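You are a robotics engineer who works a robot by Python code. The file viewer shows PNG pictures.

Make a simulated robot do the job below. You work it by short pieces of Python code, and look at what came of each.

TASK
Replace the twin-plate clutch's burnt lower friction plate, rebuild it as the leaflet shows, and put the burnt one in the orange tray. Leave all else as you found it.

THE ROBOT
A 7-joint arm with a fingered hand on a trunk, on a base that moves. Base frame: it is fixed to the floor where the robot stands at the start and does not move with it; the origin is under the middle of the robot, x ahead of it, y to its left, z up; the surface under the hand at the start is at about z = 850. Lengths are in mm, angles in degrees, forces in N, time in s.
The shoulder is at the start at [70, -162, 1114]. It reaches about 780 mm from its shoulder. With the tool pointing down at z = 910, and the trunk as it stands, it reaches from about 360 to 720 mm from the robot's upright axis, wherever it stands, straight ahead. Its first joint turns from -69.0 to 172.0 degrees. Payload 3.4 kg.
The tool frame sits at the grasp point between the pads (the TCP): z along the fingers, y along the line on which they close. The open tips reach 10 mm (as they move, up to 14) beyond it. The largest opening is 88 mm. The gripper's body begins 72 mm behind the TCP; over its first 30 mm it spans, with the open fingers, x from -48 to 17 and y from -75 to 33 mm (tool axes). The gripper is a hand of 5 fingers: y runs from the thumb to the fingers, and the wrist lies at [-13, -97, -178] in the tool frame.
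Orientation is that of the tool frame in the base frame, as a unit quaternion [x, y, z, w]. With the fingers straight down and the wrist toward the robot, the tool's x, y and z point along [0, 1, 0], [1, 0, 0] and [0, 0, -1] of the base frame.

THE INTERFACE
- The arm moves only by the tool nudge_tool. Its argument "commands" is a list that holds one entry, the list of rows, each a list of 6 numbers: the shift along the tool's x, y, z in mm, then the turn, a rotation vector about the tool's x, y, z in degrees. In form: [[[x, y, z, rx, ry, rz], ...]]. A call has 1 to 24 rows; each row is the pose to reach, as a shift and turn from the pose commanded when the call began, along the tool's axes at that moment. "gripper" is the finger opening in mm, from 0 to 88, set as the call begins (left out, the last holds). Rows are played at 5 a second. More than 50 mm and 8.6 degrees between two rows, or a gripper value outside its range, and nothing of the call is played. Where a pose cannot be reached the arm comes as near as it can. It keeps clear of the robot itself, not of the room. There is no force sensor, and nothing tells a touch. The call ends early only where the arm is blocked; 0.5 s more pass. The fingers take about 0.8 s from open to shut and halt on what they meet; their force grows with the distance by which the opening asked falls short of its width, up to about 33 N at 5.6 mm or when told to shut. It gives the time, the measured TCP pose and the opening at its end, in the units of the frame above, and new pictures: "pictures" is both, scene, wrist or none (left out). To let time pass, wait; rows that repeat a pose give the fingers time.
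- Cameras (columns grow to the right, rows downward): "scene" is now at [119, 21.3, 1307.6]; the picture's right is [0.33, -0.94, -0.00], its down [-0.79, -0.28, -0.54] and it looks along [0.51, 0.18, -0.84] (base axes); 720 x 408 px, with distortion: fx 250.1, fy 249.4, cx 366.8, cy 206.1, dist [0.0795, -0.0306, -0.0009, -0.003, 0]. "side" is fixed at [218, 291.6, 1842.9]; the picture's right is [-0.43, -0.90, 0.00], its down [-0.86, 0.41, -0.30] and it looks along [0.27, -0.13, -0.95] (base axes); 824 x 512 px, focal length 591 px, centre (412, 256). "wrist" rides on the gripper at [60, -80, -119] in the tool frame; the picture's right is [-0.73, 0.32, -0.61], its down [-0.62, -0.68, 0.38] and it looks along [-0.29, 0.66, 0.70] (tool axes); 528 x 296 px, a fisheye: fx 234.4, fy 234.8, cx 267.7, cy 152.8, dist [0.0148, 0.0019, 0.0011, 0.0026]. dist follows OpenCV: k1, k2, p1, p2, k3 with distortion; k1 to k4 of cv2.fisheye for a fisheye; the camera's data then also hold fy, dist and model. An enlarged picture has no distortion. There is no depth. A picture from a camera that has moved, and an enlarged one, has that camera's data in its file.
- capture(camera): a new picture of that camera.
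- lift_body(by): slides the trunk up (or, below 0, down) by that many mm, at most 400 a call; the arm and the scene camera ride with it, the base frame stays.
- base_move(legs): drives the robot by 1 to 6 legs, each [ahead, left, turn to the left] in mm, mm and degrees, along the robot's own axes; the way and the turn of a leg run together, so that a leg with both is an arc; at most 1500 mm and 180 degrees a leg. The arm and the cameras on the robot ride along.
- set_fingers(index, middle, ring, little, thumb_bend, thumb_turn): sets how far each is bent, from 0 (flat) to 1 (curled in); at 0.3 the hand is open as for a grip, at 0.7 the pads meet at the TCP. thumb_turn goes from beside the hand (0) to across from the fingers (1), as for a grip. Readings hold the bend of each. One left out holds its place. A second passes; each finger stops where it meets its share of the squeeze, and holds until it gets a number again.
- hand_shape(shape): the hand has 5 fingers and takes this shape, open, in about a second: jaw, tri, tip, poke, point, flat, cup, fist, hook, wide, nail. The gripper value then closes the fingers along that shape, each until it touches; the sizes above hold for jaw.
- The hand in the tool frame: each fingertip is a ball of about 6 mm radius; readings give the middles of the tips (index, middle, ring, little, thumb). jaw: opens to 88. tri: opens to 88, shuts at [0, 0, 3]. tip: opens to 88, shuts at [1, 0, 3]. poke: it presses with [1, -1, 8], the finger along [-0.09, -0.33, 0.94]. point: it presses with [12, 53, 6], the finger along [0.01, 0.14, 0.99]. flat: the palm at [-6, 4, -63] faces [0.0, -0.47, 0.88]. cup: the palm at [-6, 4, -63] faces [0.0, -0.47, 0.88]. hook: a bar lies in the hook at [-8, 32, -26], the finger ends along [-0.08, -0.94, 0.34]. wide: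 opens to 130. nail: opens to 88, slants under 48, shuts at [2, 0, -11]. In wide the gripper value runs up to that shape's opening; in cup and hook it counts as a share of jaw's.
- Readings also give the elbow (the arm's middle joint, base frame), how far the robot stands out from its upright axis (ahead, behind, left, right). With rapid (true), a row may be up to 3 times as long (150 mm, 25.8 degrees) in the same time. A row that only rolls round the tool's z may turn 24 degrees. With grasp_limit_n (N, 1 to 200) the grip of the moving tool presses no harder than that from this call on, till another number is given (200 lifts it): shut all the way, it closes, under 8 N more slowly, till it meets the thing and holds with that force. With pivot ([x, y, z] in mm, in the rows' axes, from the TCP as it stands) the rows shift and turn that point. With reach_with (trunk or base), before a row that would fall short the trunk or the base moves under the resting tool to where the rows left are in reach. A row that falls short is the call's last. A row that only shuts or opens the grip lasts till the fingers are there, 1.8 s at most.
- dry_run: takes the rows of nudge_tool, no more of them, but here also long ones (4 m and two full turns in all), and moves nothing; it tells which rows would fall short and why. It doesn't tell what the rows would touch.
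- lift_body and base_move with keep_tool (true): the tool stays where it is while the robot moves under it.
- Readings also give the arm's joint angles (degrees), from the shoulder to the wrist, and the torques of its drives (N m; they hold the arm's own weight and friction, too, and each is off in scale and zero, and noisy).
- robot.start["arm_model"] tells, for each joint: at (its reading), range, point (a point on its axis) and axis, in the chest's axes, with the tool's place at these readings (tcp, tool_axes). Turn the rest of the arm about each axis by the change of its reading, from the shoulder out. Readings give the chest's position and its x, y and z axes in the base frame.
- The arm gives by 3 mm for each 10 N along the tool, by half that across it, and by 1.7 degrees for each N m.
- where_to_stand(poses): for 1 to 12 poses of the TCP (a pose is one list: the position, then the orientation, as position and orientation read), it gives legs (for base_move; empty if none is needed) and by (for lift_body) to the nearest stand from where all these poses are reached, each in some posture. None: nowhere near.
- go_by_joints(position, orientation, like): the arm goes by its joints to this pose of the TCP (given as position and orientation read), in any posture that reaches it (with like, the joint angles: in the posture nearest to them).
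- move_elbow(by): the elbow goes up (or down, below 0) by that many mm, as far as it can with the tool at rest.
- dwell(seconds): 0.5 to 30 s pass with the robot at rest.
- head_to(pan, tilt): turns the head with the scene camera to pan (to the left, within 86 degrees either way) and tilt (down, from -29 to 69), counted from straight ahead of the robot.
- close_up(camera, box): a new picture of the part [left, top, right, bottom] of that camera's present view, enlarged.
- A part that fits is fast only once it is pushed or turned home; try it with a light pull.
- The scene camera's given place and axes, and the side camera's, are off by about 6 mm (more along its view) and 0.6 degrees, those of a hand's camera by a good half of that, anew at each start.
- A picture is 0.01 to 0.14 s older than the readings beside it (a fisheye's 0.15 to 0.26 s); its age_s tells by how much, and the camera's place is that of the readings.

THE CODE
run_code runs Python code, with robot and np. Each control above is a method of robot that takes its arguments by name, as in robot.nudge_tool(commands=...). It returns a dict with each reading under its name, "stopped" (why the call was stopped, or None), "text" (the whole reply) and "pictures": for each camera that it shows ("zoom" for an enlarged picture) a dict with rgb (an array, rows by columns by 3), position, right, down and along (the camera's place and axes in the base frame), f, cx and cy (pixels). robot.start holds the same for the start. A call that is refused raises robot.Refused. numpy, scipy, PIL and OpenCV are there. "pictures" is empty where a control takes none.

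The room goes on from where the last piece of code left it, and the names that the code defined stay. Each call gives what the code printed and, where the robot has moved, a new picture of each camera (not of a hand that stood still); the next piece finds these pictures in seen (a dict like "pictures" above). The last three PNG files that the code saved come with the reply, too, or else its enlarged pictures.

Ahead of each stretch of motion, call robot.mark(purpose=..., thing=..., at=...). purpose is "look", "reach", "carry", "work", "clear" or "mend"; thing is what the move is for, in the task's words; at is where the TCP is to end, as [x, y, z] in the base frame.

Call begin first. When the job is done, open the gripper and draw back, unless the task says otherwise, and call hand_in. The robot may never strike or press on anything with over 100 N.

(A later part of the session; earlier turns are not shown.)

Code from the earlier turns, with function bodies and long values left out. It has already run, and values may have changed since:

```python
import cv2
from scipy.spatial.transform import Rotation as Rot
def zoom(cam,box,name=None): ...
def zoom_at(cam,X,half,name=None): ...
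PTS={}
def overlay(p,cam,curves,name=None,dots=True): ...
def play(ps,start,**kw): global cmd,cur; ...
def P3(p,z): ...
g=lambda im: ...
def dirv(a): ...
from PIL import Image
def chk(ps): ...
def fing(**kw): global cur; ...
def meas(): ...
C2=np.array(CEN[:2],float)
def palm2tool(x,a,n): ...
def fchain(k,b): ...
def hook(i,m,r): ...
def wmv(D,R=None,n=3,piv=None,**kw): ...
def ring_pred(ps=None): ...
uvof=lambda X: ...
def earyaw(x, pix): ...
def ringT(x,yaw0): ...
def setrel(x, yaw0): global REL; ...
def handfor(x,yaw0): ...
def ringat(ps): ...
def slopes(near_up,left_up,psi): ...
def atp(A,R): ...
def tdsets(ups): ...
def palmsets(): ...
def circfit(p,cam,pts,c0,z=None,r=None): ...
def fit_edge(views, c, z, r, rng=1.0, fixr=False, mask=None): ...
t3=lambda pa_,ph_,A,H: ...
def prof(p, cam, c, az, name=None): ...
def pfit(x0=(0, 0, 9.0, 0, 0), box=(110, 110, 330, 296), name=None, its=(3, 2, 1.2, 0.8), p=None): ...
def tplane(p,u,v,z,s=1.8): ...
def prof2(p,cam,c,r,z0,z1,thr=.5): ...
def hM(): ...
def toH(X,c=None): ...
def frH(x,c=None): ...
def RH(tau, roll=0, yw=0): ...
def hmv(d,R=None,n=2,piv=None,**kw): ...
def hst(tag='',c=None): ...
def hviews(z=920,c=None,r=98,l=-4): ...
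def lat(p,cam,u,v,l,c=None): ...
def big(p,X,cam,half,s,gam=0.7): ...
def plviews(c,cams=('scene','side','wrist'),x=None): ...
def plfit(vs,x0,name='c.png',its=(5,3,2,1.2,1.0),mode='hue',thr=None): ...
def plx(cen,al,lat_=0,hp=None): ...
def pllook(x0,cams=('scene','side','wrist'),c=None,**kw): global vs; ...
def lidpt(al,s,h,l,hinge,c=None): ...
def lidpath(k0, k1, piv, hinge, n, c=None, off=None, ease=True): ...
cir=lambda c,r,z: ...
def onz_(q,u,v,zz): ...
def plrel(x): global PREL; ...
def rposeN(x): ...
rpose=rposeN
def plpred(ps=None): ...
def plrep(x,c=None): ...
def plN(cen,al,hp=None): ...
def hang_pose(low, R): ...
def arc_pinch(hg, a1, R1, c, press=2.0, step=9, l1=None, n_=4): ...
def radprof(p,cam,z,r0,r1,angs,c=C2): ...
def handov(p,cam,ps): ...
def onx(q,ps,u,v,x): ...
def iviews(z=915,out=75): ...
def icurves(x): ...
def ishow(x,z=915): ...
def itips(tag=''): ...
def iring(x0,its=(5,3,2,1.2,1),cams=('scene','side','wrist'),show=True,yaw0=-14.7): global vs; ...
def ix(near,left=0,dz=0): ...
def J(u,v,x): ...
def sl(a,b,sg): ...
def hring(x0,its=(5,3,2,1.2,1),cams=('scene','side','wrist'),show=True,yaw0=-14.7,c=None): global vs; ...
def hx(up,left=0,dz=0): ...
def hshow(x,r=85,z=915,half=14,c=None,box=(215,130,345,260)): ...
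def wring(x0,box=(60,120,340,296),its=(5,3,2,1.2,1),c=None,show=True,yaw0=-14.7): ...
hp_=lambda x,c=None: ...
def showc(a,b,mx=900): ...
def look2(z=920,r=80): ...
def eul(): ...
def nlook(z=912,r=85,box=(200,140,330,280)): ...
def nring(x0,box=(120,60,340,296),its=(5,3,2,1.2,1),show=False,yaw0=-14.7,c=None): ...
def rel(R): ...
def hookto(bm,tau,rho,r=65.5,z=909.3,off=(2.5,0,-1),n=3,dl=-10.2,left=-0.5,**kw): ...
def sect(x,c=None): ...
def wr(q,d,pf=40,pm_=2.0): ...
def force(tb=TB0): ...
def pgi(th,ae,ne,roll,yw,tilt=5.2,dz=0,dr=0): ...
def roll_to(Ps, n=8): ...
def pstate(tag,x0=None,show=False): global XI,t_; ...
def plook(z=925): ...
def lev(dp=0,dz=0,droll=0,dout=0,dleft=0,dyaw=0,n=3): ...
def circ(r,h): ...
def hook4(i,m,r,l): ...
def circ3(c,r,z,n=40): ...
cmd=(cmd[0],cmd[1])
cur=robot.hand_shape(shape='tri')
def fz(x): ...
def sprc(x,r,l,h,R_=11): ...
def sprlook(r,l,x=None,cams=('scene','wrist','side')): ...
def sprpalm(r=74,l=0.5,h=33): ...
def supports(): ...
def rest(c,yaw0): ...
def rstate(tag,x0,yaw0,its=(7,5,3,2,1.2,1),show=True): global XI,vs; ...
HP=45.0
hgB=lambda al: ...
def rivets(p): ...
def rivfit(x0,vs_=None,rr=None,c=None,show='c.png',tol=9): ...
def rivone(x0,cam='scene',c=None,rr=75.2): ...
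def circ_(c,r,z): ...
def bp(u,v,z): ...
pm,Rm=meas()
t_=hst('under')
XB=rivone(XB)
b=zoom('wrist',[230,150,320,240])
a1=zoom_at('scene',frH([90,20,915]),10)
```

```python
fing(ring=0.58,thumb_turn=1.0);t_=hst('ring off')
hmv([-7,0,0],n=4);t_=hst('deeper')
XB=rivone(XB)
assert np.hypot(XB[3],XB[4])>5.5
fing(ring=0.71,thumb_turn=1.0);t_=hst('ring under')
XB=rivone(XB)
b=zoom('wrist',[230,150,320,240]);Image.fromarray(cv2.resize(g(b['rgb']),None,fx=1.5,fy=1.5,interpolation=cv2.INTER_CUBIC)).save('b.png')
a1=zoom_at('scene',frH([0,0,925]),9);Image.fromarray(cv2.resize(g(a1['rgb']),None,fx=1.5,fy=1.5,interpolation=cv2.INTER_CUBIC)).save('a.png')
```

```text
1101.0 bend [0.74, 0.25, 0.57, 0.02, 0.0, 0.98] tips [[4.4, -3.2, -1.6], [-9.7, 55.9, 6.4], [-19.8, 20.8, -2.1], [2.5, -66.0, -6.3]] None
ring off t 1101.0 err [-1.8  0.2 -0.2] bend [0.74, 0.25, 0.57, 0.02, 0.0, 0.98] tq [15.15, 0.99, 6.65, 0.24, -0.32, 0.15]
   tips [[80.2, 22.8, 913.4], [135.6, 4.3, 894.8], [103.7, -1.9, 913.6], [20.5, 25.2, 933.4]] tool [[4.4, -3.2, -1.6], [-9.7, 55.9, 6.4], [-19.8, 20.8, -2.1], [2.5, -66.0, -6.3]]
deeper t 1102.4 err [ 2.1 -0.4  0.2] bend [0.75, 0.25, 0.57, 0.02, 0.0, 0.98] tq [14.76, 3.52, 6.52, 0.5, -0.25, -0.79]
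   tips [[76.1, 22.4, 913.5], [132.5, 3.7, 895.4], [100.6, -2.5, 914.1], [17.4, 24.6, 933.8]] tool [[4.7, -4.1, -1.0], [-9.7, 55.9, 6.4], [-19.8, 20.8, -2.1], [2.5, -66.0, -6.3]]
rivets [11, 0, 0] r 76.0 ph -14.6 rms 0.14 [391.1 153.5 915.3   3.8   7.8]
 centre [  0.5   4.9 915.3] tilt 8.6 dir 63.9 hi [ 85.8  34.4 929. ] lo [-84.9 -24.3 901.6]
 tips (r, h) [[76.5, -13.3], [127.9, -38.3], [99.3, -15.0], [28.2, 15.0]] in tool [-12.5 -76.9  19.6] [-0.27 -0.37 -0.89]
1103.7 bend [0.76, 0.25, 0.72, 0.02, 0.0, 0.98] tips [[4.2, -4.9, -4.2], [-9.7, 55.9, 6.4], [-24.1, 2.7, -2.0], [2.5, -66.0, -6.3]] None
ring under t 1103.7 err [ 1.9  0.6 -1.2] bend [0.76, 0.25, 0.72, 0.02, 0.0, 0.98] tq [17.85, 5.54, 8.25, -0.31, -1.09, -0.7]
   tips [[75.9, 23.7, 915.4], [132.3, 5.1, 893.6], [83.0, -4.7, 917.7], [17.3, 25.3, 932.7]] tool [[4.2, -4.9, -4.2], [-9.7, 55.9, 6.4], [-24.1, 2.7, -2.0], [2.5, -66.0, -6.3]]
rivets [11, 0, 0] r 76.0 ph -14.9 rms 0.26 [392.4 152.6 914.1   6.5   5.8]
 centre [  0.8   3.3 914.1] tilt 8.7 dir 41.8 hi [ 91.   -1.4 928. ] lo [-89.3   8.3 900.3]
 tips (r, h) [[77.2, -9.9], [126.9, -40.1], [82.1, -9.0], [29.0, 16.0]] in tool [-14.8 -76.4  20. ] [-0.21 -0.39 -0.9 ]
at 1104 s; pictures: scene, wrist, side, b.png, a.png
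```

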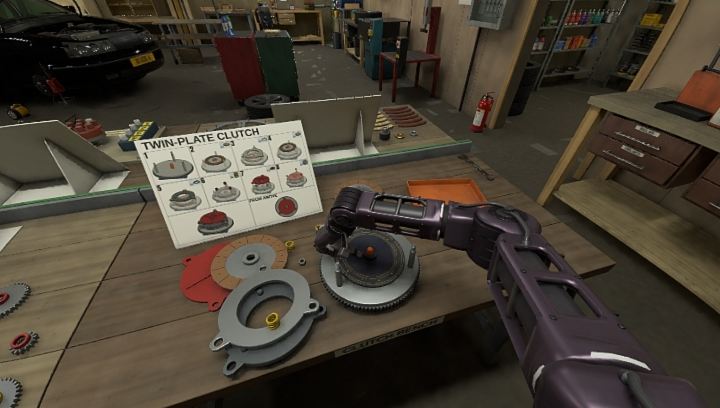

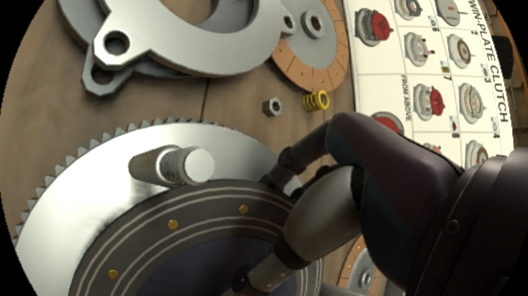

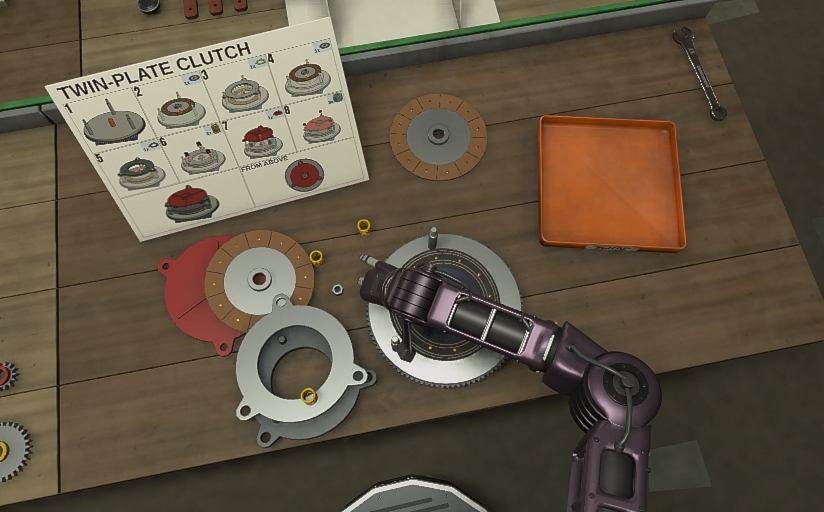

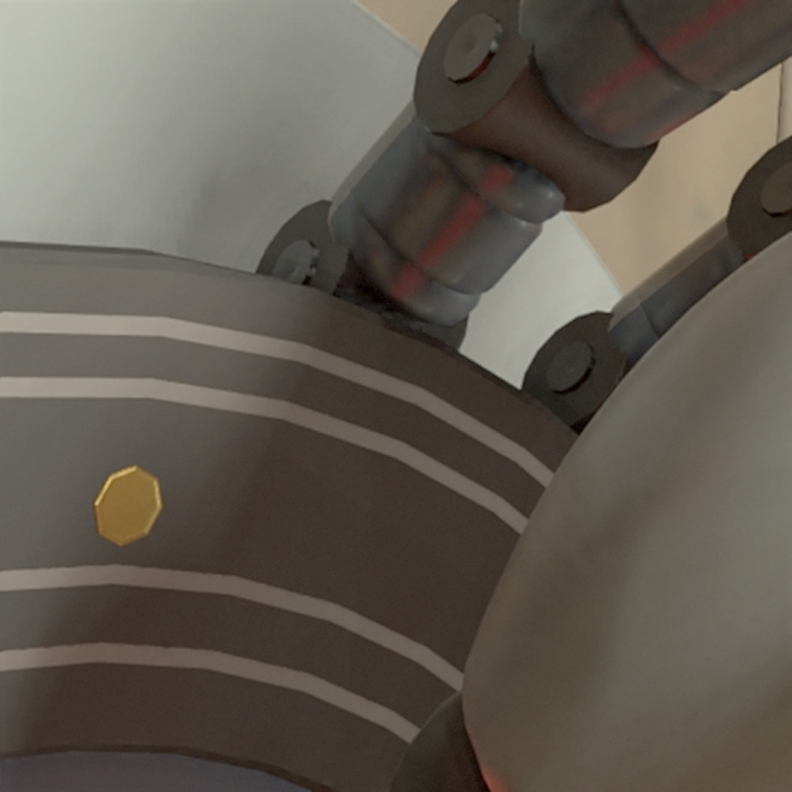

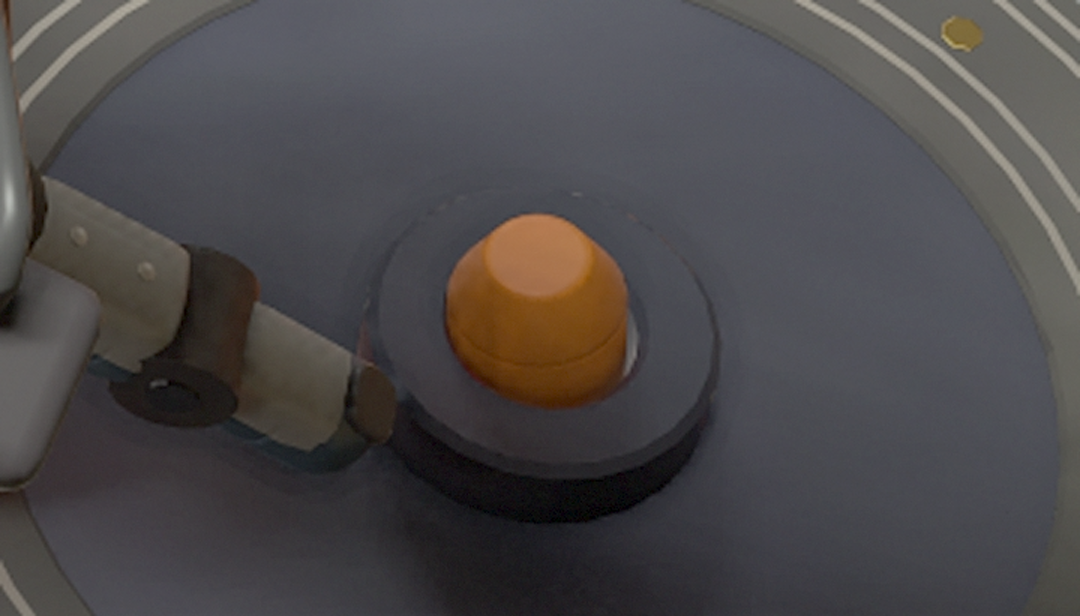

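```python
robot.mark(purpose='work',thing='burnt friction plate (ease it up the pin)',at=[float(x) for x in cmd[0]+[0,0,10]])
for k in range(2):
    hmv([0.5,0,4],n=3);t_=hst('up')
    XB=rivone(XB)
    if np.hypot(XB[3],XB[4])>10.5 or cur['joint torques'][0]>25: break
a1=zoom_at('scene',frH([0,0,925]),9);Image.fromarray(cv2.resize(g(a1['rgb']),None,fx=1.5,fy=1.5,interpolation=cv2.INTER_CUBIC)).save('a.png')
b=zoom('wrist',[230,150,320,240]);Image.fromarray(cv2.resize(g(b['rgb']),None,fx=1.5,fy=1.5,interpolation=cv2.INTER_CUBIC)).save('b.png')
```

```text
up t 1104.9 err [ 1.7  1.  -4.1] bend [0.75, 0.25, 0.71, 0.02, 0.0, 0.98] tq [19.28, 4.41, 9.48, 0.25, -1.13, -0.25]
   tips [[77.1, 24.1, 915.3], [132.5, 5.4, 894.7], [84.2, -4.3, 917.1], [17.5, 25.7, 934.0]] tool [[4.5, -3.7, -3.2], [-9.7, 55.9, 6.4], [-23.7, 4.1, -0.6], [2.5, -66.0, -6.3]]
rivets [11, 0, 0] r 76.0 ph -14.8 rms 0.13 [392.  153.1 915.3   6.3   6.3]
 centre [  0.8   3.9 915.3] tilt 8.9 dir 45.1 hi [ 91.    4.  929.4] lo [-89.4   3.4 901.1]
 tips (r, h) [[78.0, -11.8], [126.9, -40.7], [83.1, -11.1], [29.2, 15.9]] in tool [-14.6 -76.6  20.2] [-0.21 -0.39 -0.89]
up t 1106.0 err [ 1.2 -1.2 -6.3] bend [0.74, 0.25, 0.71, 0.02, 0.0, 0.98] tq [20.22, 4.15, 10.01, 0.66, -0.79, -0.46]
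   tips [[76.7, 21.6, 913.9], [132.5, 3.2, 896.3], [84.4, -4.8, 918.1], [17.7, 23.5, 936.0]] tool [[4.9, -3.3, 0.0], [-9.7, 55.9, 6.4], [-21.8, 4.3, -0.3], [2.5, -66.0, -6.3]]
rivets [11, 0, 0] r 76.0 ph -14.6 rms 0.04 [391.3 153.8 916.7   6.1   6.7]
 centre [  0.9   4.9 916.7] tilt 9.1 dir 47.8 hi [ 90.9   8.9 931.1] lo [-89.2   0.5 902.3]
 tips (r, h) [[76.3, -14.8], [126.8, -40.9], [83.3, -11.7], [27.1, 16.3]] in tool [-11.3 -76.6  20.1] [-0.22 -0.4  -0.89]
at 1106 s; pictures: scene, wrist, side, a.png, b.png
```

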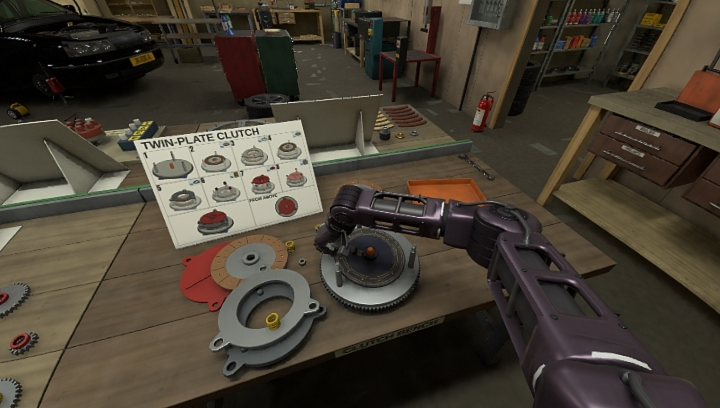

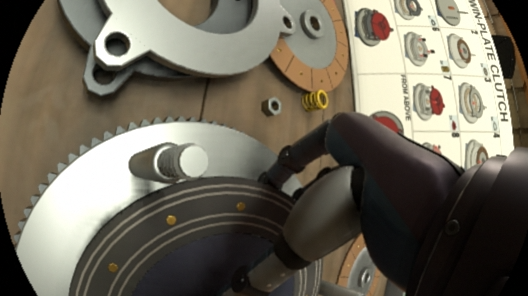

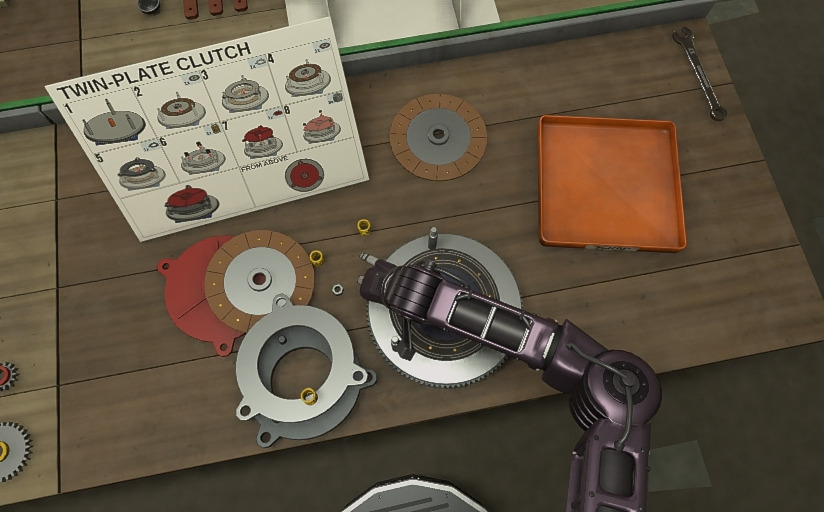

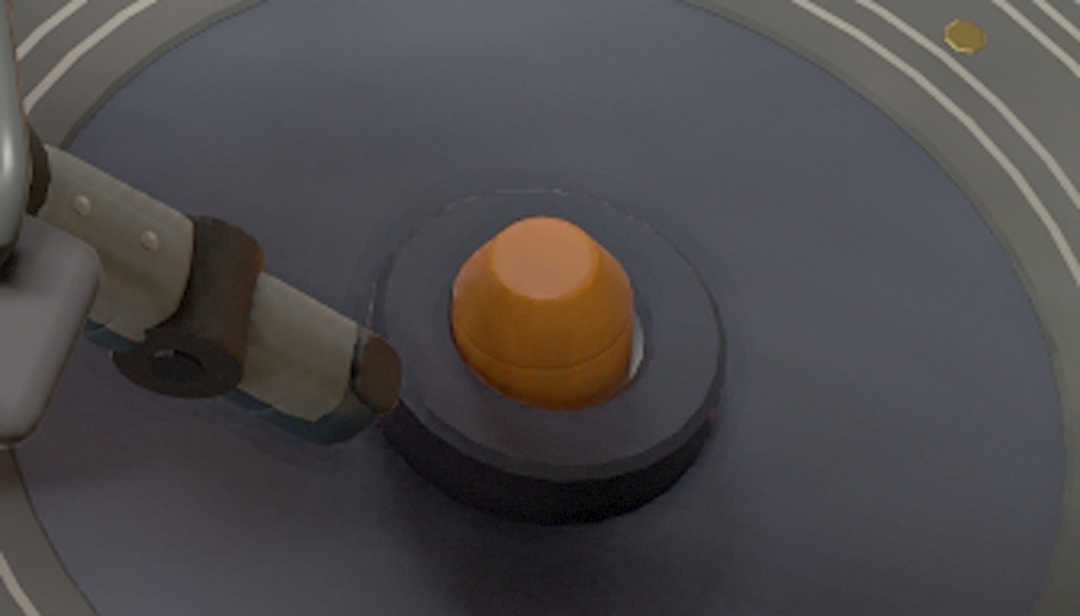

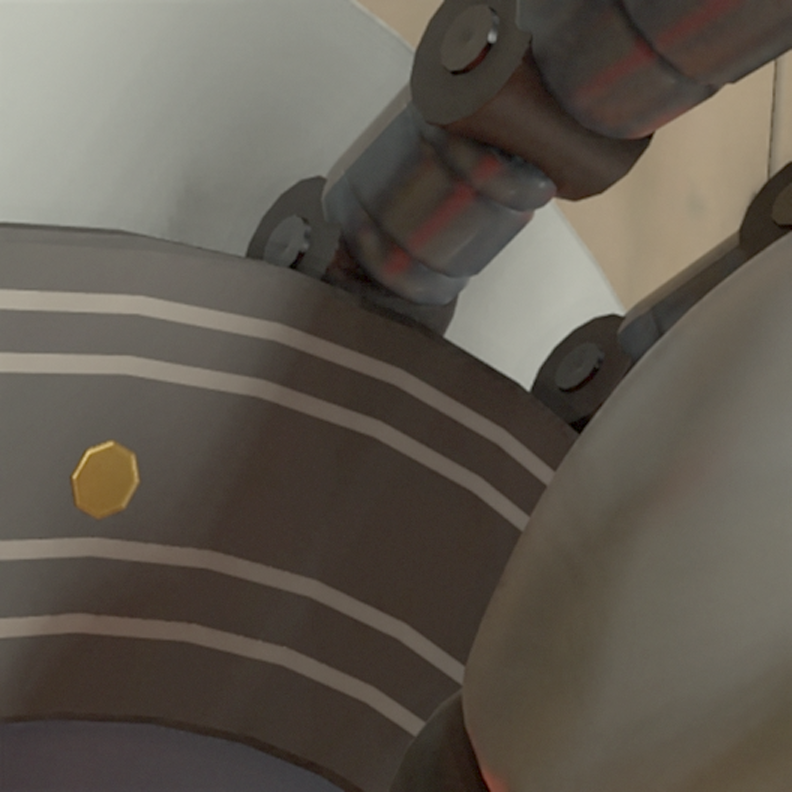

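```python
def twist(dphi,dz,n,dr=0):
    global HP
    ps=[];c=P3(C2,0)
    for i in range(1,n+1):
        s=i/n;s=0.5*s+0.5*s*s*(3-2*s);Z=Rot.from_euler('z',dphi*s,degrees=True).as_matrix()
        ps.append((c+Z@(cmd[0]+dr*s*dirv(HP)-c)+[0,0,dz*s],Z@cmd[1]))
    r=chk(ps);assert r=='ok',r
    play(ps,cmd);HP+=dphi
def studs_():
    p=zoom_at('side',PTS['C'] if len(PTS['C'])==3 else P3(PTS['C'],976.7),6);return p
fing(middle=0.1,thumb_turn=1.0)
twist(-24,3,9);t_=hst('twist')
XB=rivone(plx(rpose(XB)[0],9.6))
a1=zoom_at('scene',frH([0,0,925]),9);Image.fromarray(cv2.resize(g(a1['rgb']),None,fx=1.5,fy=1.5,interpolation=cv2.INTER_CUBIC)).save('a.png')
b=zoom('wrist',[230,150,320,240]);Image.fromarray(cv2.resize(g(b['rgb']),None,fx=1.5,fy=1.5,interpolation=cv2.INTER_CUBIC)).save('b.png')
z=zoom_at('side',P3(C2,930),60);Image.fromarray(overlay(dict(z,rgb=g(z['rgb'])),'side',[circ_(PTS[k],5,976.7) for k in 'ABC'])).save('c.png')
```

```text
1107.4 bend [0.74, 0.1, 0.71, 0.02, 0.0, 0.98] tips [[4.6, -2.6, -1.1], [-8.7, 78.1, -6.0], [-19.9, 4.7, -1.2], [2.5, -66.0, -6.3]] None
twist t 1109.8 err [ 1.2  4.8 -9. ] bend [0.74, 0.1, 0.7, 0.02, 0.0, 0.98] tq [26.87, 9.4, 12.13, -1.5, -3.13, -1.4]
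   tips [[77.6, 27.4, 915.1], [157.0, 12.3, 901.9], [85.8, 0.4, 917.2], [17.8, 29.0, 936.7]] tool [[4.6, -2.6, -1.1], [-8.7, 78.1, -6.0], [-22.4, 5.9, 0.5], [2.5, -66.0, -6.3]]
rivets [12, 0, 0] r 76.0 ph 12.7 rms 0.04 [391.5 153.5 916.8   7.2   3.9]
 centre [ -1.1   4.4 916.8] tilt 8.2 dir 28.7 hi [ 88.5  16.3 929.8] lo [-90.6  -7.8 903.8]
 tips (r, h) [[81.0, -14.3], [154.7, -38.4], [86.4, -12.9], [32.7, 15.6]] in tool [-16.8 -78.7  21.6] [-0.23 -0.39 -0.89]
at 1110 s; pictures: scene, wrist, side, a.png, b.png, c.png
```

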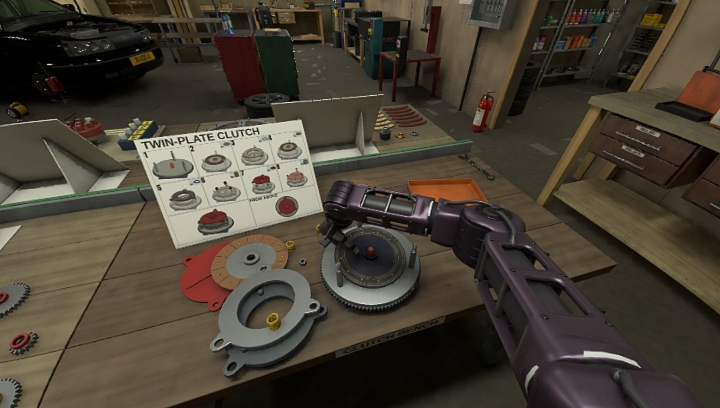

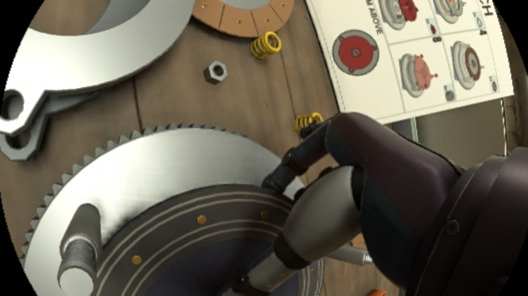

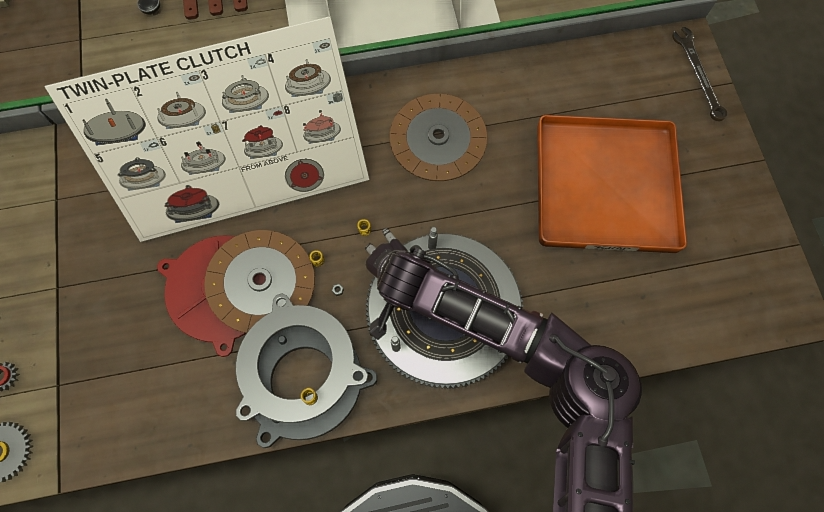

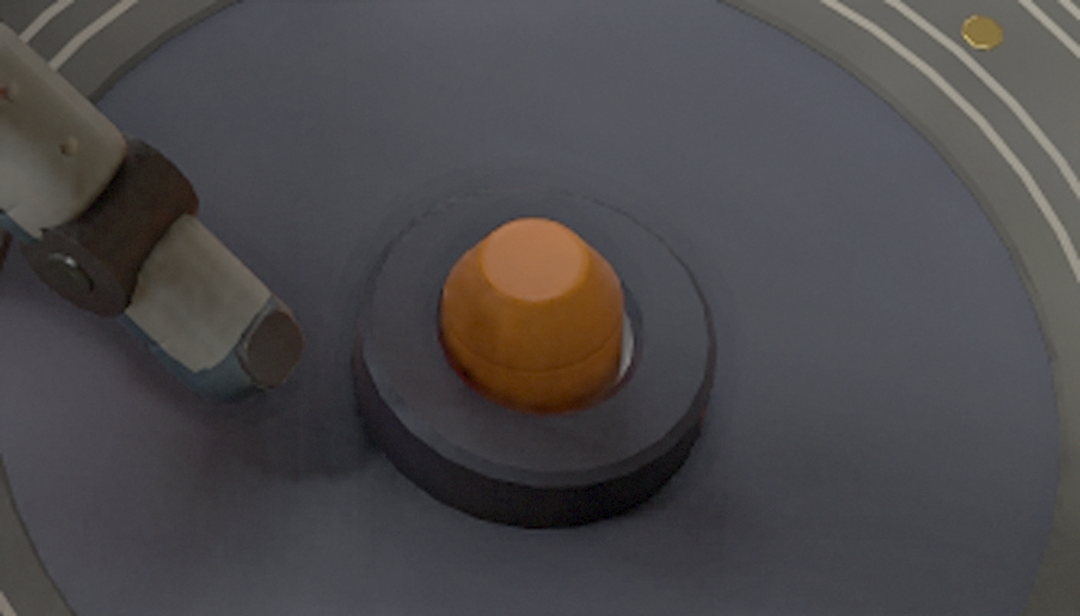

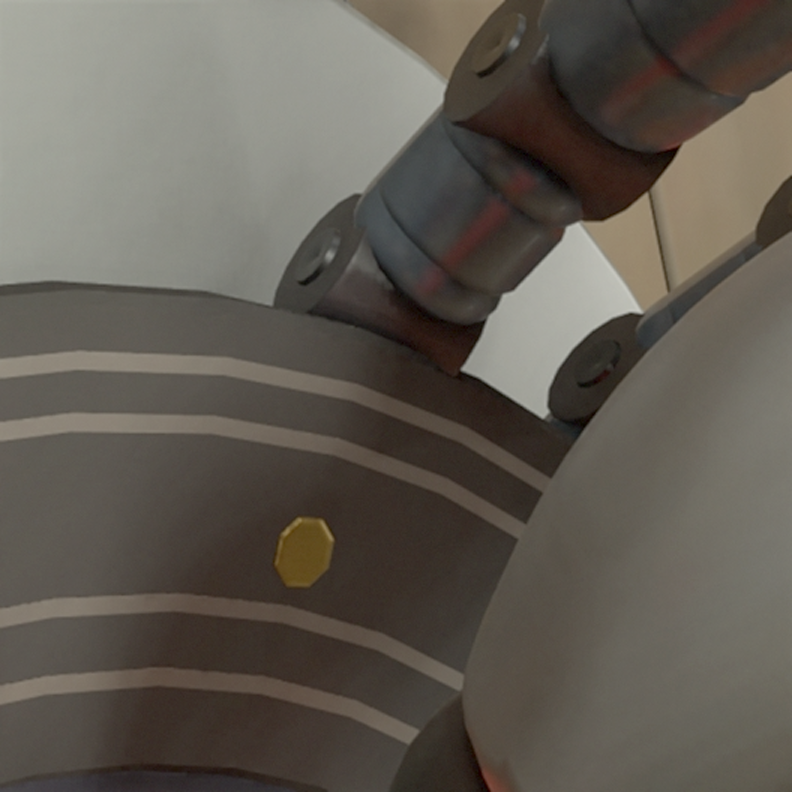

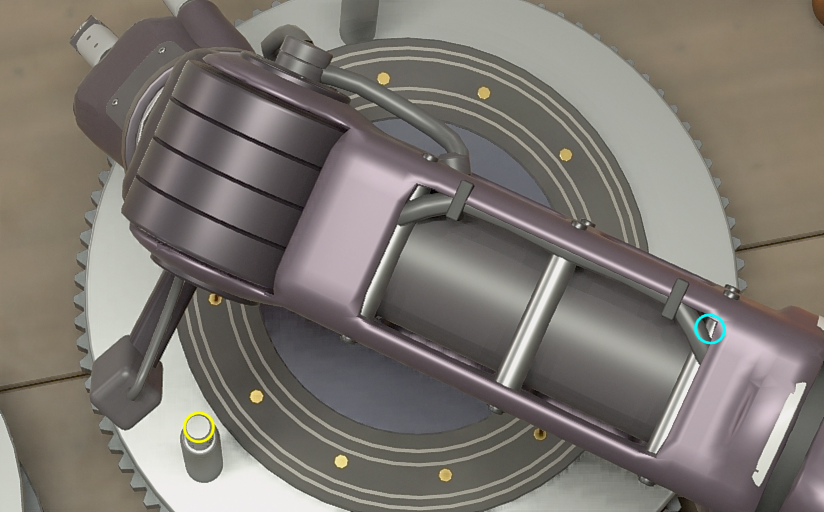

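```python
hmv([0,3,-12],n=5);t_=hst('eased')
XB=rivone(XB)
print([ (j['at'],j['range']) for j in robot.start['arm_model']['joints']] if 'joints' in robot.start['arm_model'] else robot.start['arm_model'])
print(cur['joint angles'],cur['robot x, y, heading'])
```

```text
eased t 1111.6 err [ 0.9  0.3 -0.7] bend [0.75, 0.1, 0.71, 0.02, 0.0, 0.98] tq [16.84, 3.55, 7.29, 0.21, -0.87, -0.7]
   tips [[79.6, 26.0, 912.5], [156.8, 10.2, 899.4], [85.1, -1.8, 915.8], [17.2, 28.2, 932.0]] tool [[4.3, -0.7, -2.8], [-8.7, 78.1, -6.0], [-23.6, 5.2, -1.2], [2.5, -66.0, -6.3]]
rivets [12, 0, 0] r 76.0 ph 11.4 rms 0.04 [391.4 153.3 916.7   7.4   1.9]
 centre [ -1.2   4.3 916.7] tilt 7.6 dir 14.2 hi [ 88.6  -6.7 928.8] lo [-91.1  14.9 904.6]
 tips (r, h) [[82.5, -14.4], [154.5, -37.9], [85.7, -12.4], [31.2, 13.1]] in tool [-17.2 -79.   17.9] [-0.2  -0.37 -0.91]
{'at': [156.41, 68.18, -121.22, 128.51, 96.07, -80.74, 56.91], 'range': [[-66.0, 170.0], [-23.0, 147.0], [-147.0, 147.0], [2.0, 144.0], [-164.0, 164.0], [-81.0, 81.0], [-172.0, 172.0]], 'point': [[69.9, -92.9, 0.2], [69.9, -159.4, 0.3], [83.6, -245.4, 32.1], [138.4, -436.9, 121.0], [199.9, -382.9, 154.0], [293.5, -236.0, 188.3], [326.6, -236.2, 144.4]], 'axis': [[0.0, -1.0, 0.002], [0.9165, -0.0008, -0.4], [0.1487, -0.9277, 0.3425], [-0.5913, 0.1942, 0.7827], [0.5276, 0.8272, 0.1934], [0.669, -0.5449, 0.5055], [0.6016, -0.0024, -0.7988]], 'slides': [False, False, False, False, False, False, False], 'tcp': [390.4, -223.9, 10.4], 'tool_axes': [[0.0005, 1.0, -0.0026], [1.0, -0.0005, -0.0002], [-0.0002, -0.0026, -1.0]]}
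[72.3, 29.4, -82.0, 80.9, 55.7, -68.6, 17.6] [-89.9, 434.0, -13.5]
at 1112 s; pictures: scene, wrist, side, 4809_zoom.png
```

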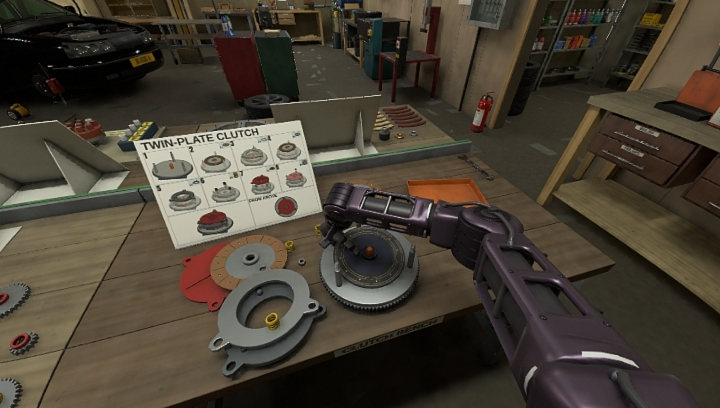

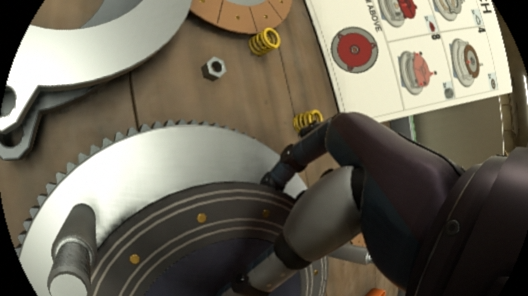

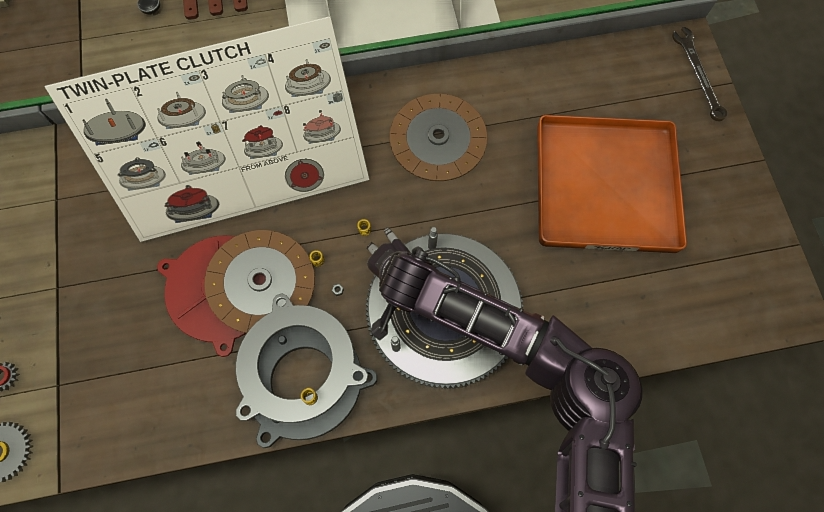

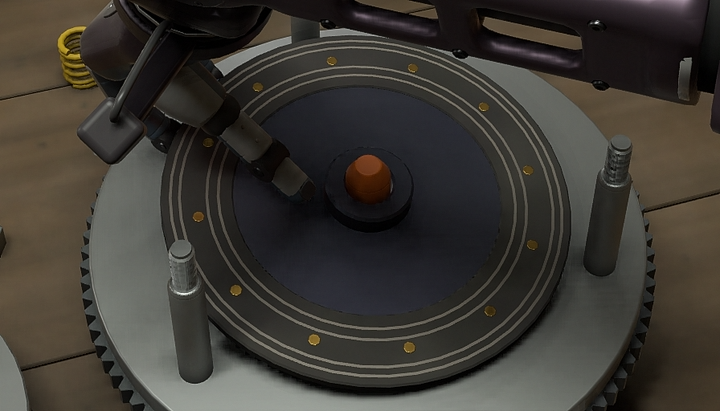

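```python
twist(31,7.5,11,dr=-1.5);t_=hst('twist')
XB=rivone(plx(rpose(XB)[0],10.0))
a1=zoom_at('scene',frH([0,0,925]),9);Image.fromarray(cv2.resize(g(a1['rgb']),None,fx=1.5,fy=1.5,interpolation=cv2.INTER_CUBIC)).save('a.png')
b=zoom('wrist',[230,150,320,240]);Image.fromarray(cv2.resize(g(b['rgb']),None,fx=1.5,fy=1.5,interpolation=cv2.INTER_CUBIC)).save('b.png')
```

```text
twist t 1114.5 err [ 0.9 -2.5 -7.4] bend [0.74, 0.1, 0.7, 0.02, 0.0, 0.98] tq [19.88, 2.11, 10.39, 3.26, 0.53, -0.51]
   tips [[77.3, 23.3, 912.2], [155.2, 6.9, 899.6], [84.6, -5.6, 914.9], [15.9, 25.6, 933.4]] tool [[4.7, -1.3, -1.4], [-8.7, 78.1, -6.0], [-24.1, 6.7, 0.1], [2.5, -66.0, -6.3]]
rivets [10, 0, 0] r 76.0 ph -10.8 rms 0.05 [390.8 153.9 917.5   4.7   6.3]
 centre [  1.3   5.2 917.5] tilt 7.9 dir 53.5 hi [ 91.7   7.7 930. ] lo [-89.2   3.1 905. ]
 tips (r, h) [[76.9, -16.0], [150.3, -39.1], [83.1, -14.3], [26.6, 13.4]] in tool [-14.2 -75.4  16.5] [-0.21 -0.38 -0.9 ]
at 1115 s; pictures: scene, wrist, side, a.png, b.png
```

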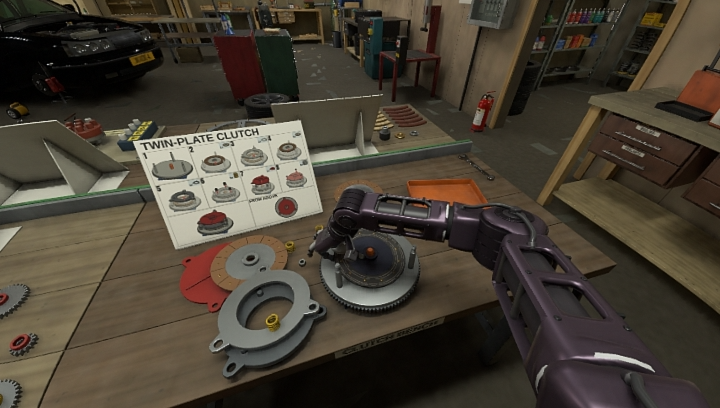

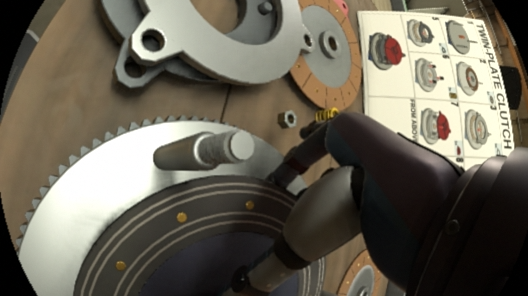

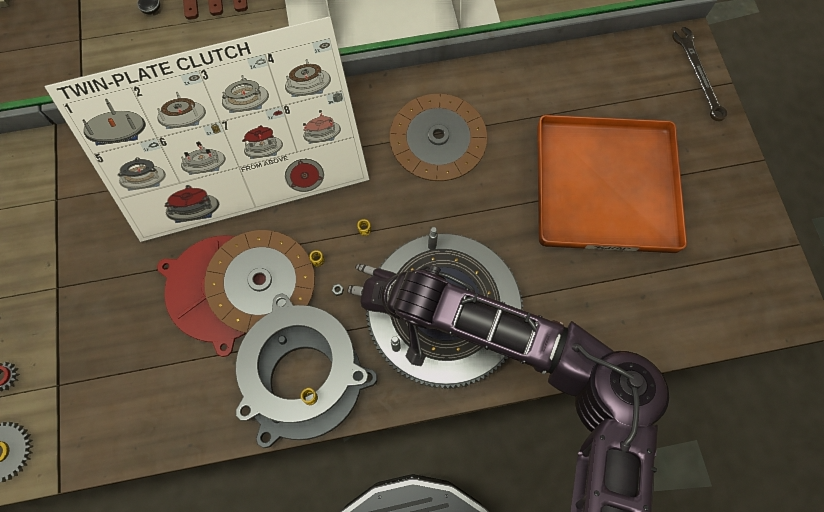

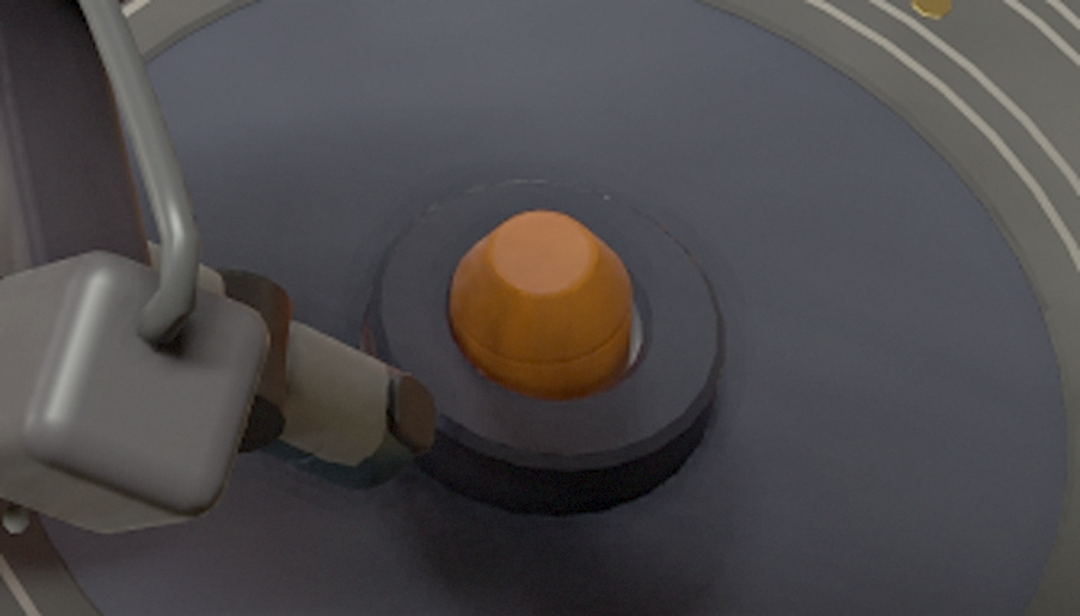

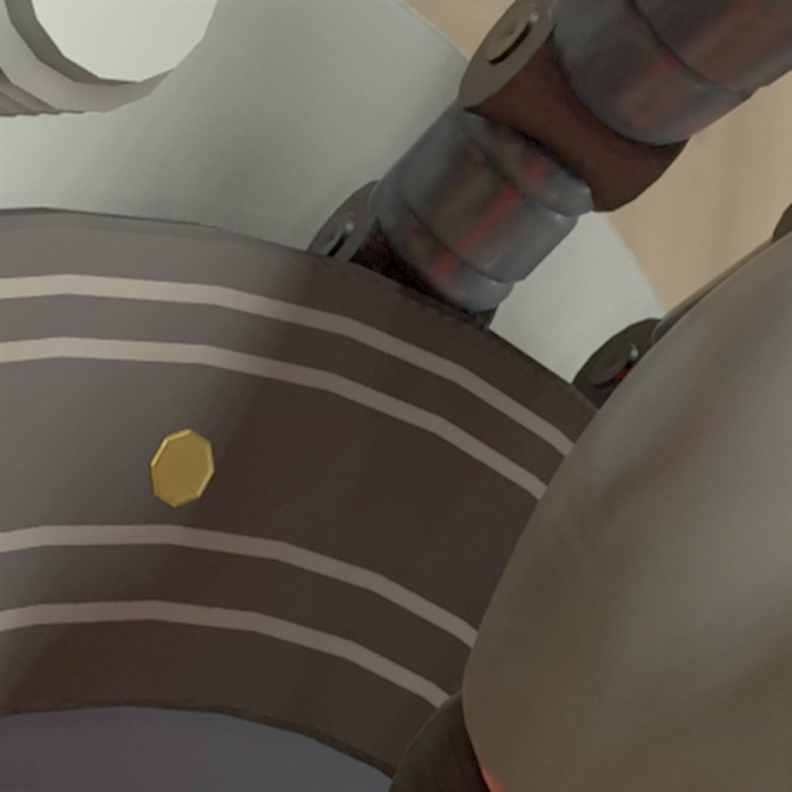

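```python
for d in(-38,38):
    twist(d,1.2,12);t_=hst('twist')
    XB=rivone(plx(rpose(XB)[0],8.5,hp=HP+5))
    if np.hypot(XB[3],XB[4])>10.5 or np.hypot(XB[3],XB[4])<6: break
a1=zoom_at('scene',frH([0,0,925]),9);Image.fromarray(cv2.resize(g(a1['rgb']),None,fx=1.5,fy=1.5,interpolation=cv2.INTER_CUBIC)).save('a.png')
b=zoom('wrist',[230,150,320,240]);Image.fromarray(cv2.resize(g(b['rgb']),None,fx=1.5,fy=1.5,interpolation=cv2.INTER_CUBIC)).save('b.png');print(HP)
```

```text
twist t 1117.6 err [-0.9  2.6 -7.2] bend [0.73, 0.1, 0.7, 0.02, 0.0, 0.98] tq [23.78, 5.55, 10.3, -0.59, -2.15, -0.77]
   tips [[78.2, 26.8, 913.5], [153.4, 13.0, 900.2], [82.4, 2.2, 917.6], [14.2, 29.9, 935.4]] tool [[3.1, 1.5, -1.8], [-8.7, 78.1, -6.0], [-21.8, 5.5, -1.6], [2.5, -66.0, -6.3]]
rivets [12, 0, 0] r 76.0 ph 11.4 rms 0.1 [391.1 153.1 917.6   7.5   1.9]
 centre [ -2.1   4.  917.6] tilt 7.7 dir 14.0 hi [ 88.4   4.  929.9] lo [-92.6   3.6 905.3]
 tips (r, h) [[82.2, -14.8], [152.0, -38.2], [83.7, -11.4], [31.8, 15.4]] in tool [-18.7 -76.1  20.1] [-0.21 -0.39 -0.9 ]
twist t 1120.5 err [ 0.  -2.9 -8.4] bend [0.75, 0.1, 0.71, 0.02, 0.0, 0.98] tq [19.58, 1.4, 10.21, 3.22, 0.61, -0.18]
   tips [[76.3, 23.7, 916.2], [154.3, 6.6, 901.0], [82.3, -5.2, 917.9], [15.0, 24.9, 934.6]] tool [[5.0, -2.0, -4.1], [-8.7, 78.1, -6.0], [-23.6, 4.8, -1.4], [2.5, -66.0, -6.3]]
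rivets [10, 0, 0] r 76.0 ph -11.2 rms 0.05 [390.9 153.8 918.3   4.5   6.6]
 centre [  1.2   5.  918.3] tilt 7.9 dir 55.9 hi [ 91.4  11.5 930.9] lo [-89.   -1.  905.7]
 tips (r, h) [[76.4, -12.6], [149.3, -38.2], [80.9, -11.5], [25.5, 14.1]] in tool [-13.6 -74.2  16.6] [-0.21 -0.38 -0.9 ]
52.0
at 1121 s; pictures: scene, wrist, side, a.png, b.png
```

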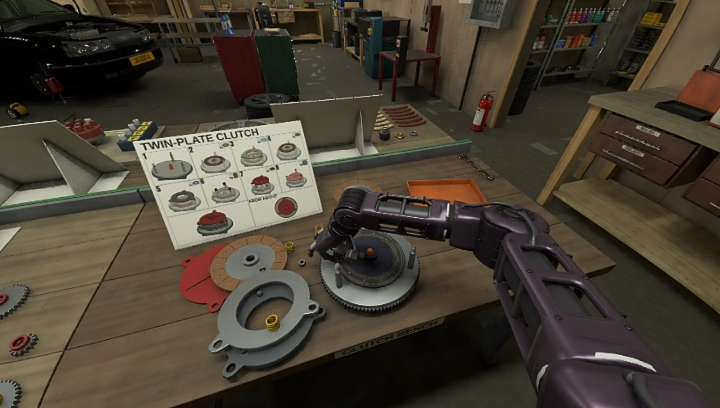

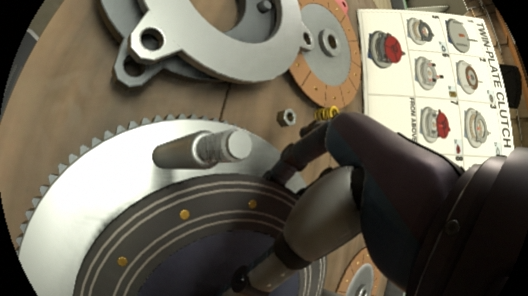

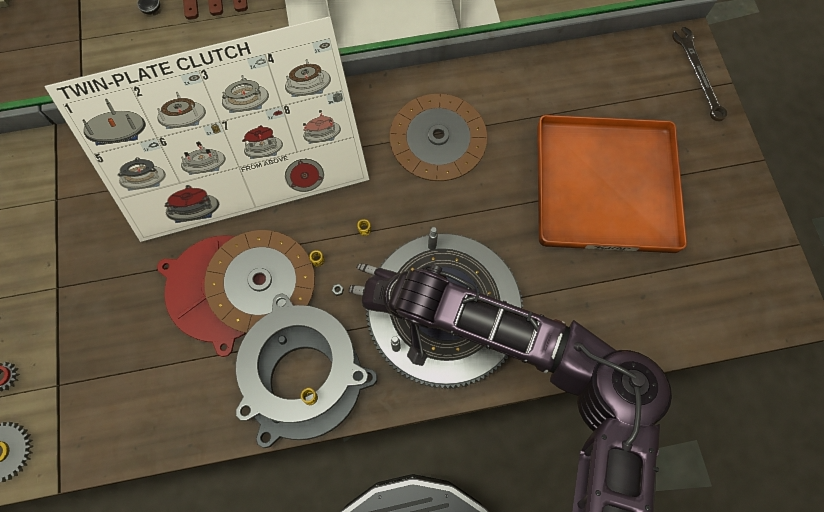

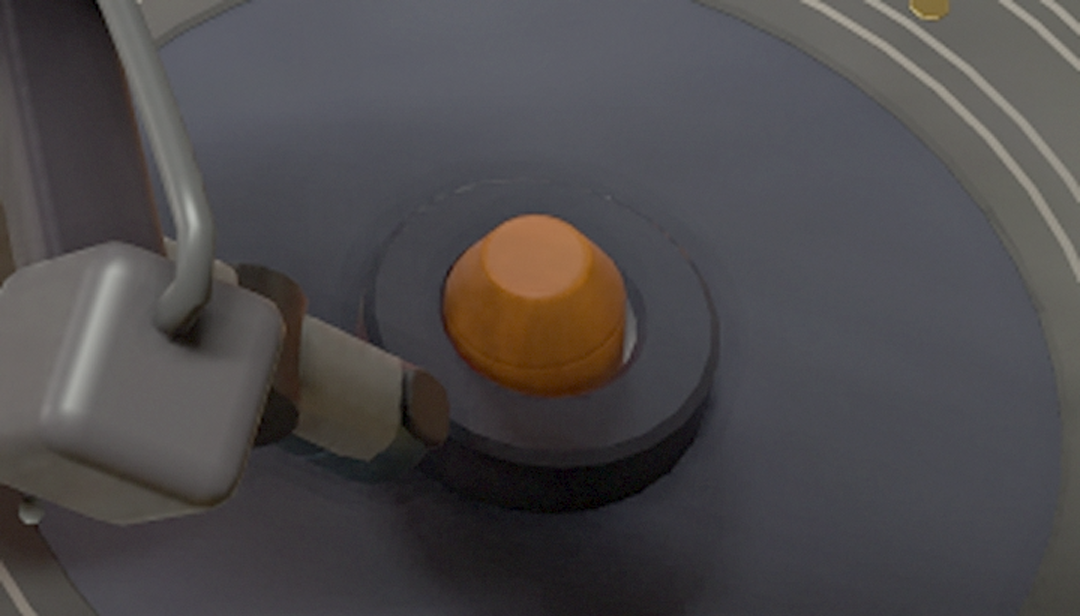

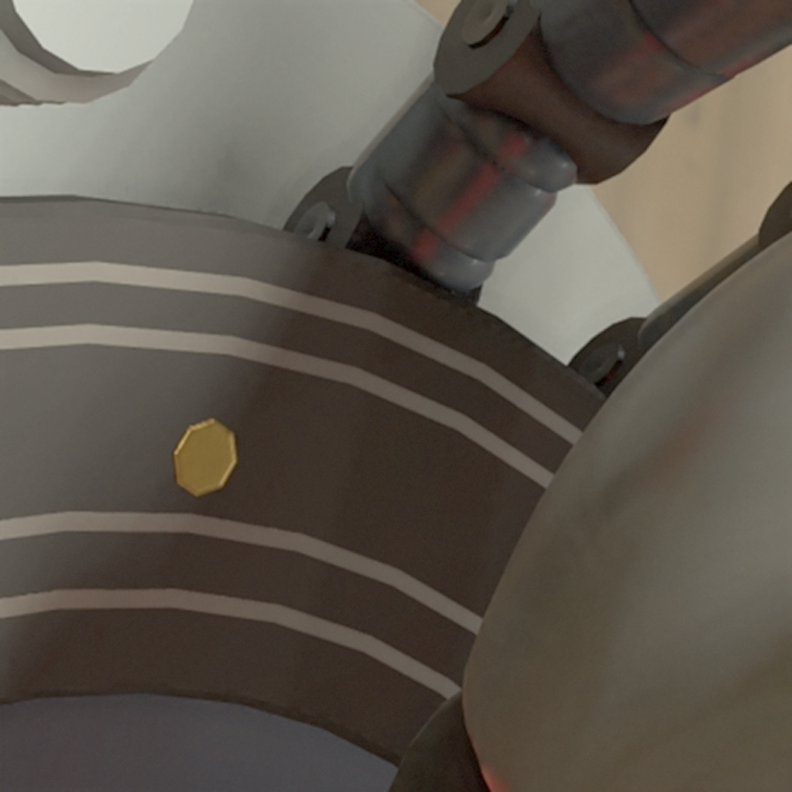

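```python
for d in(-44,44,-44,44):
    twist(d,0.5,12);t_=hst('twist')
    XB=rivone(plx(rpose(XB)[0],8.5,hp=HP+3))
    if np.hypot(XB[3],XB[4])>9.3 or np.hypot(XB[3],XB[4])<6: break
a1=zoom_at('scene',frH([0,0,925]),9);Image.fromarray(cv2.resize(g(a1['rgb']),None,fx=1.5,fy=1.5,interpolation=cv2.INTER_CUBIC)).save('a.png')
b=zoom('wrist',[230,150,320,240]);Image.fromarray(cv2.resize(g(b['rgb']),None,fx=1.5,fy=1.5,interpolation=cv2.INTER_CUBIC)).save('b.png');print(HP)
```

```text
twist t 1123.7 err [ 1.8  5.1 -7.2] bend [0.75, 0.1, 0.71, 0.02, 0.0, 0.98] tq [24.74, 7.82, 9.53, -2.21, -2.6, -2.06]
   tips [[75.6, 31.4, 917.4], [156.2, 15.2, 902.4], [83.6, 5.1, 918.3], [16.9, 32.7, 936.7]] tool [[4.8, -4.3, -2.9], [-8.7, 78.1, -6.0], [-21.2, 4.4, -0.2], [2.5, -66.0, -6.3]]
rivets [12, 0, 0] r 76.0 ph 11.4 rms 0.04 [391.5 153.2 918.4   7.6   1.9]
 centre [ -2.2   3.8 918.4] tilt 7.8 dir 13.6 hi [ 87.9  12.5 930.8] lo [-92.2  -5.3 906. ]
 tips (r, h) [[81.6, -11.9], [155.1, -37.5], [85.0, -11.7], [36.0, 15.2]] in tool [-21.4 -78.5  22. ] [-0.23 -0.38 -0.9 ]
twist t 1126.6 err [ 0.  -3.8 -8.9] bend [0.75, 0.1, 0.71, 0.02, 0.0, 0.98] tq [19.91, 2.13, 10.3, 3.71, 0.78, -0.47]
   tips [[76.0, 21.9, 916.0], [154.2, 5.4, 901.2], [81.5, -3.9, 917.0], [15.1, 24.4, 935.6]] tool [[4.2, -2.1, -3.1], [-8.7, 78.1, -6.0], [-21.2, 4.4, -0.2], [2.5, -66.0, -6.3]]
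rivets [10, 0, 0] r 76.0 ph -10.4 rms 0.05 [390.7 153.7 919.1   3.9   6.7]
 centre [  1.    5.1 919.1] tilt 7.7 dir 60.1 hi [ 90.6  17.8 931.4] lo [-88.5  -8.  906.9]
 tips (r, h) [[75.8, -13.3], [149.5, -38.1], [80.0, -12.7], [25.4, 14.1]] in tool [-12.9 -74.4  16.8] [-0.23 -0.38 -0.9 ]
twist t 1129.6 err [ 2.1  5.1 -7.1] bend [0.75, 0.1, 0.71, 0.02, 0.0, 0.98] tq [24.1, 6.99, 9.33, -1.13, -2.06, -1.84]
   tips [[76.6, 31.1, 917.3], [156.5, 15.8, 903.4], [84.3, 3.3, 919.9], [17.0, 32.1, 937.9]] tool [[4.8, -3.2, -1.9], [-8.7, 78.1, -6.0], [-23.1, 4.6, -0.5], [2.5, -66.0, -6.3]]
rivets [12, 0, 0] r 76.0 ph 11.3 rms 0.04 [391.6 153.1 919.3   7.5   1.7]
 centre [ -2.1   3.7 919.3] tilt 7.7 dir 12.7 hi [ 88.1  10.8 931.6] lo [-92.2  -3.9 907. ]
 tips (r, h) [[82.3, -12.8], [155.4, -37.1], [85.6, -10.9], [35.7, 15.6]] in tool [-21.  -78.7  22.1] [-0.22 -0.38 -0.9 ]
twist t 1132.5 err [ 1.5 -2.6 -8. ] bend [0.74, 0.1, 0.71, 0.02, 0.0, 0.98] tq [19.97, 3.35, 10.62, 3.2, 0.41, -0.66]
   tips [[77.2, 22.6, 917.2], [155.8, 6.5, 903.4], [83.3, -4.5, 919.6], [16.5, 25.7, 937.1]] tool [[3.9, -2.2, -2.3], [-8.7, 78.1, -6.0], [-23.1, 4.6, -0.5], [2.5, -66.0, -6.3]]
rivets [10, 0, 0] r 76.0 ph -10.1 rms 0.04 [391.2 153.8 919.7   4.1   6.5]
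 centre [  1.4   4.8 919.7] tilt 7.7 dir 58.0 hi [ 91.4  14.4 931.9] lo [-88.6  -4.4 907.5]
 tips (r, h) [[76.8, -12.8], [150.8, -36.7], [81.6, -10.9], [27.2, 15.0]] in tool [-14.2 -75.1  18.3] [-0.23 -0.37 -0.9 ]
52.0
at 1133 s; pictures: scene, wrist, side, a.png, b.png
```

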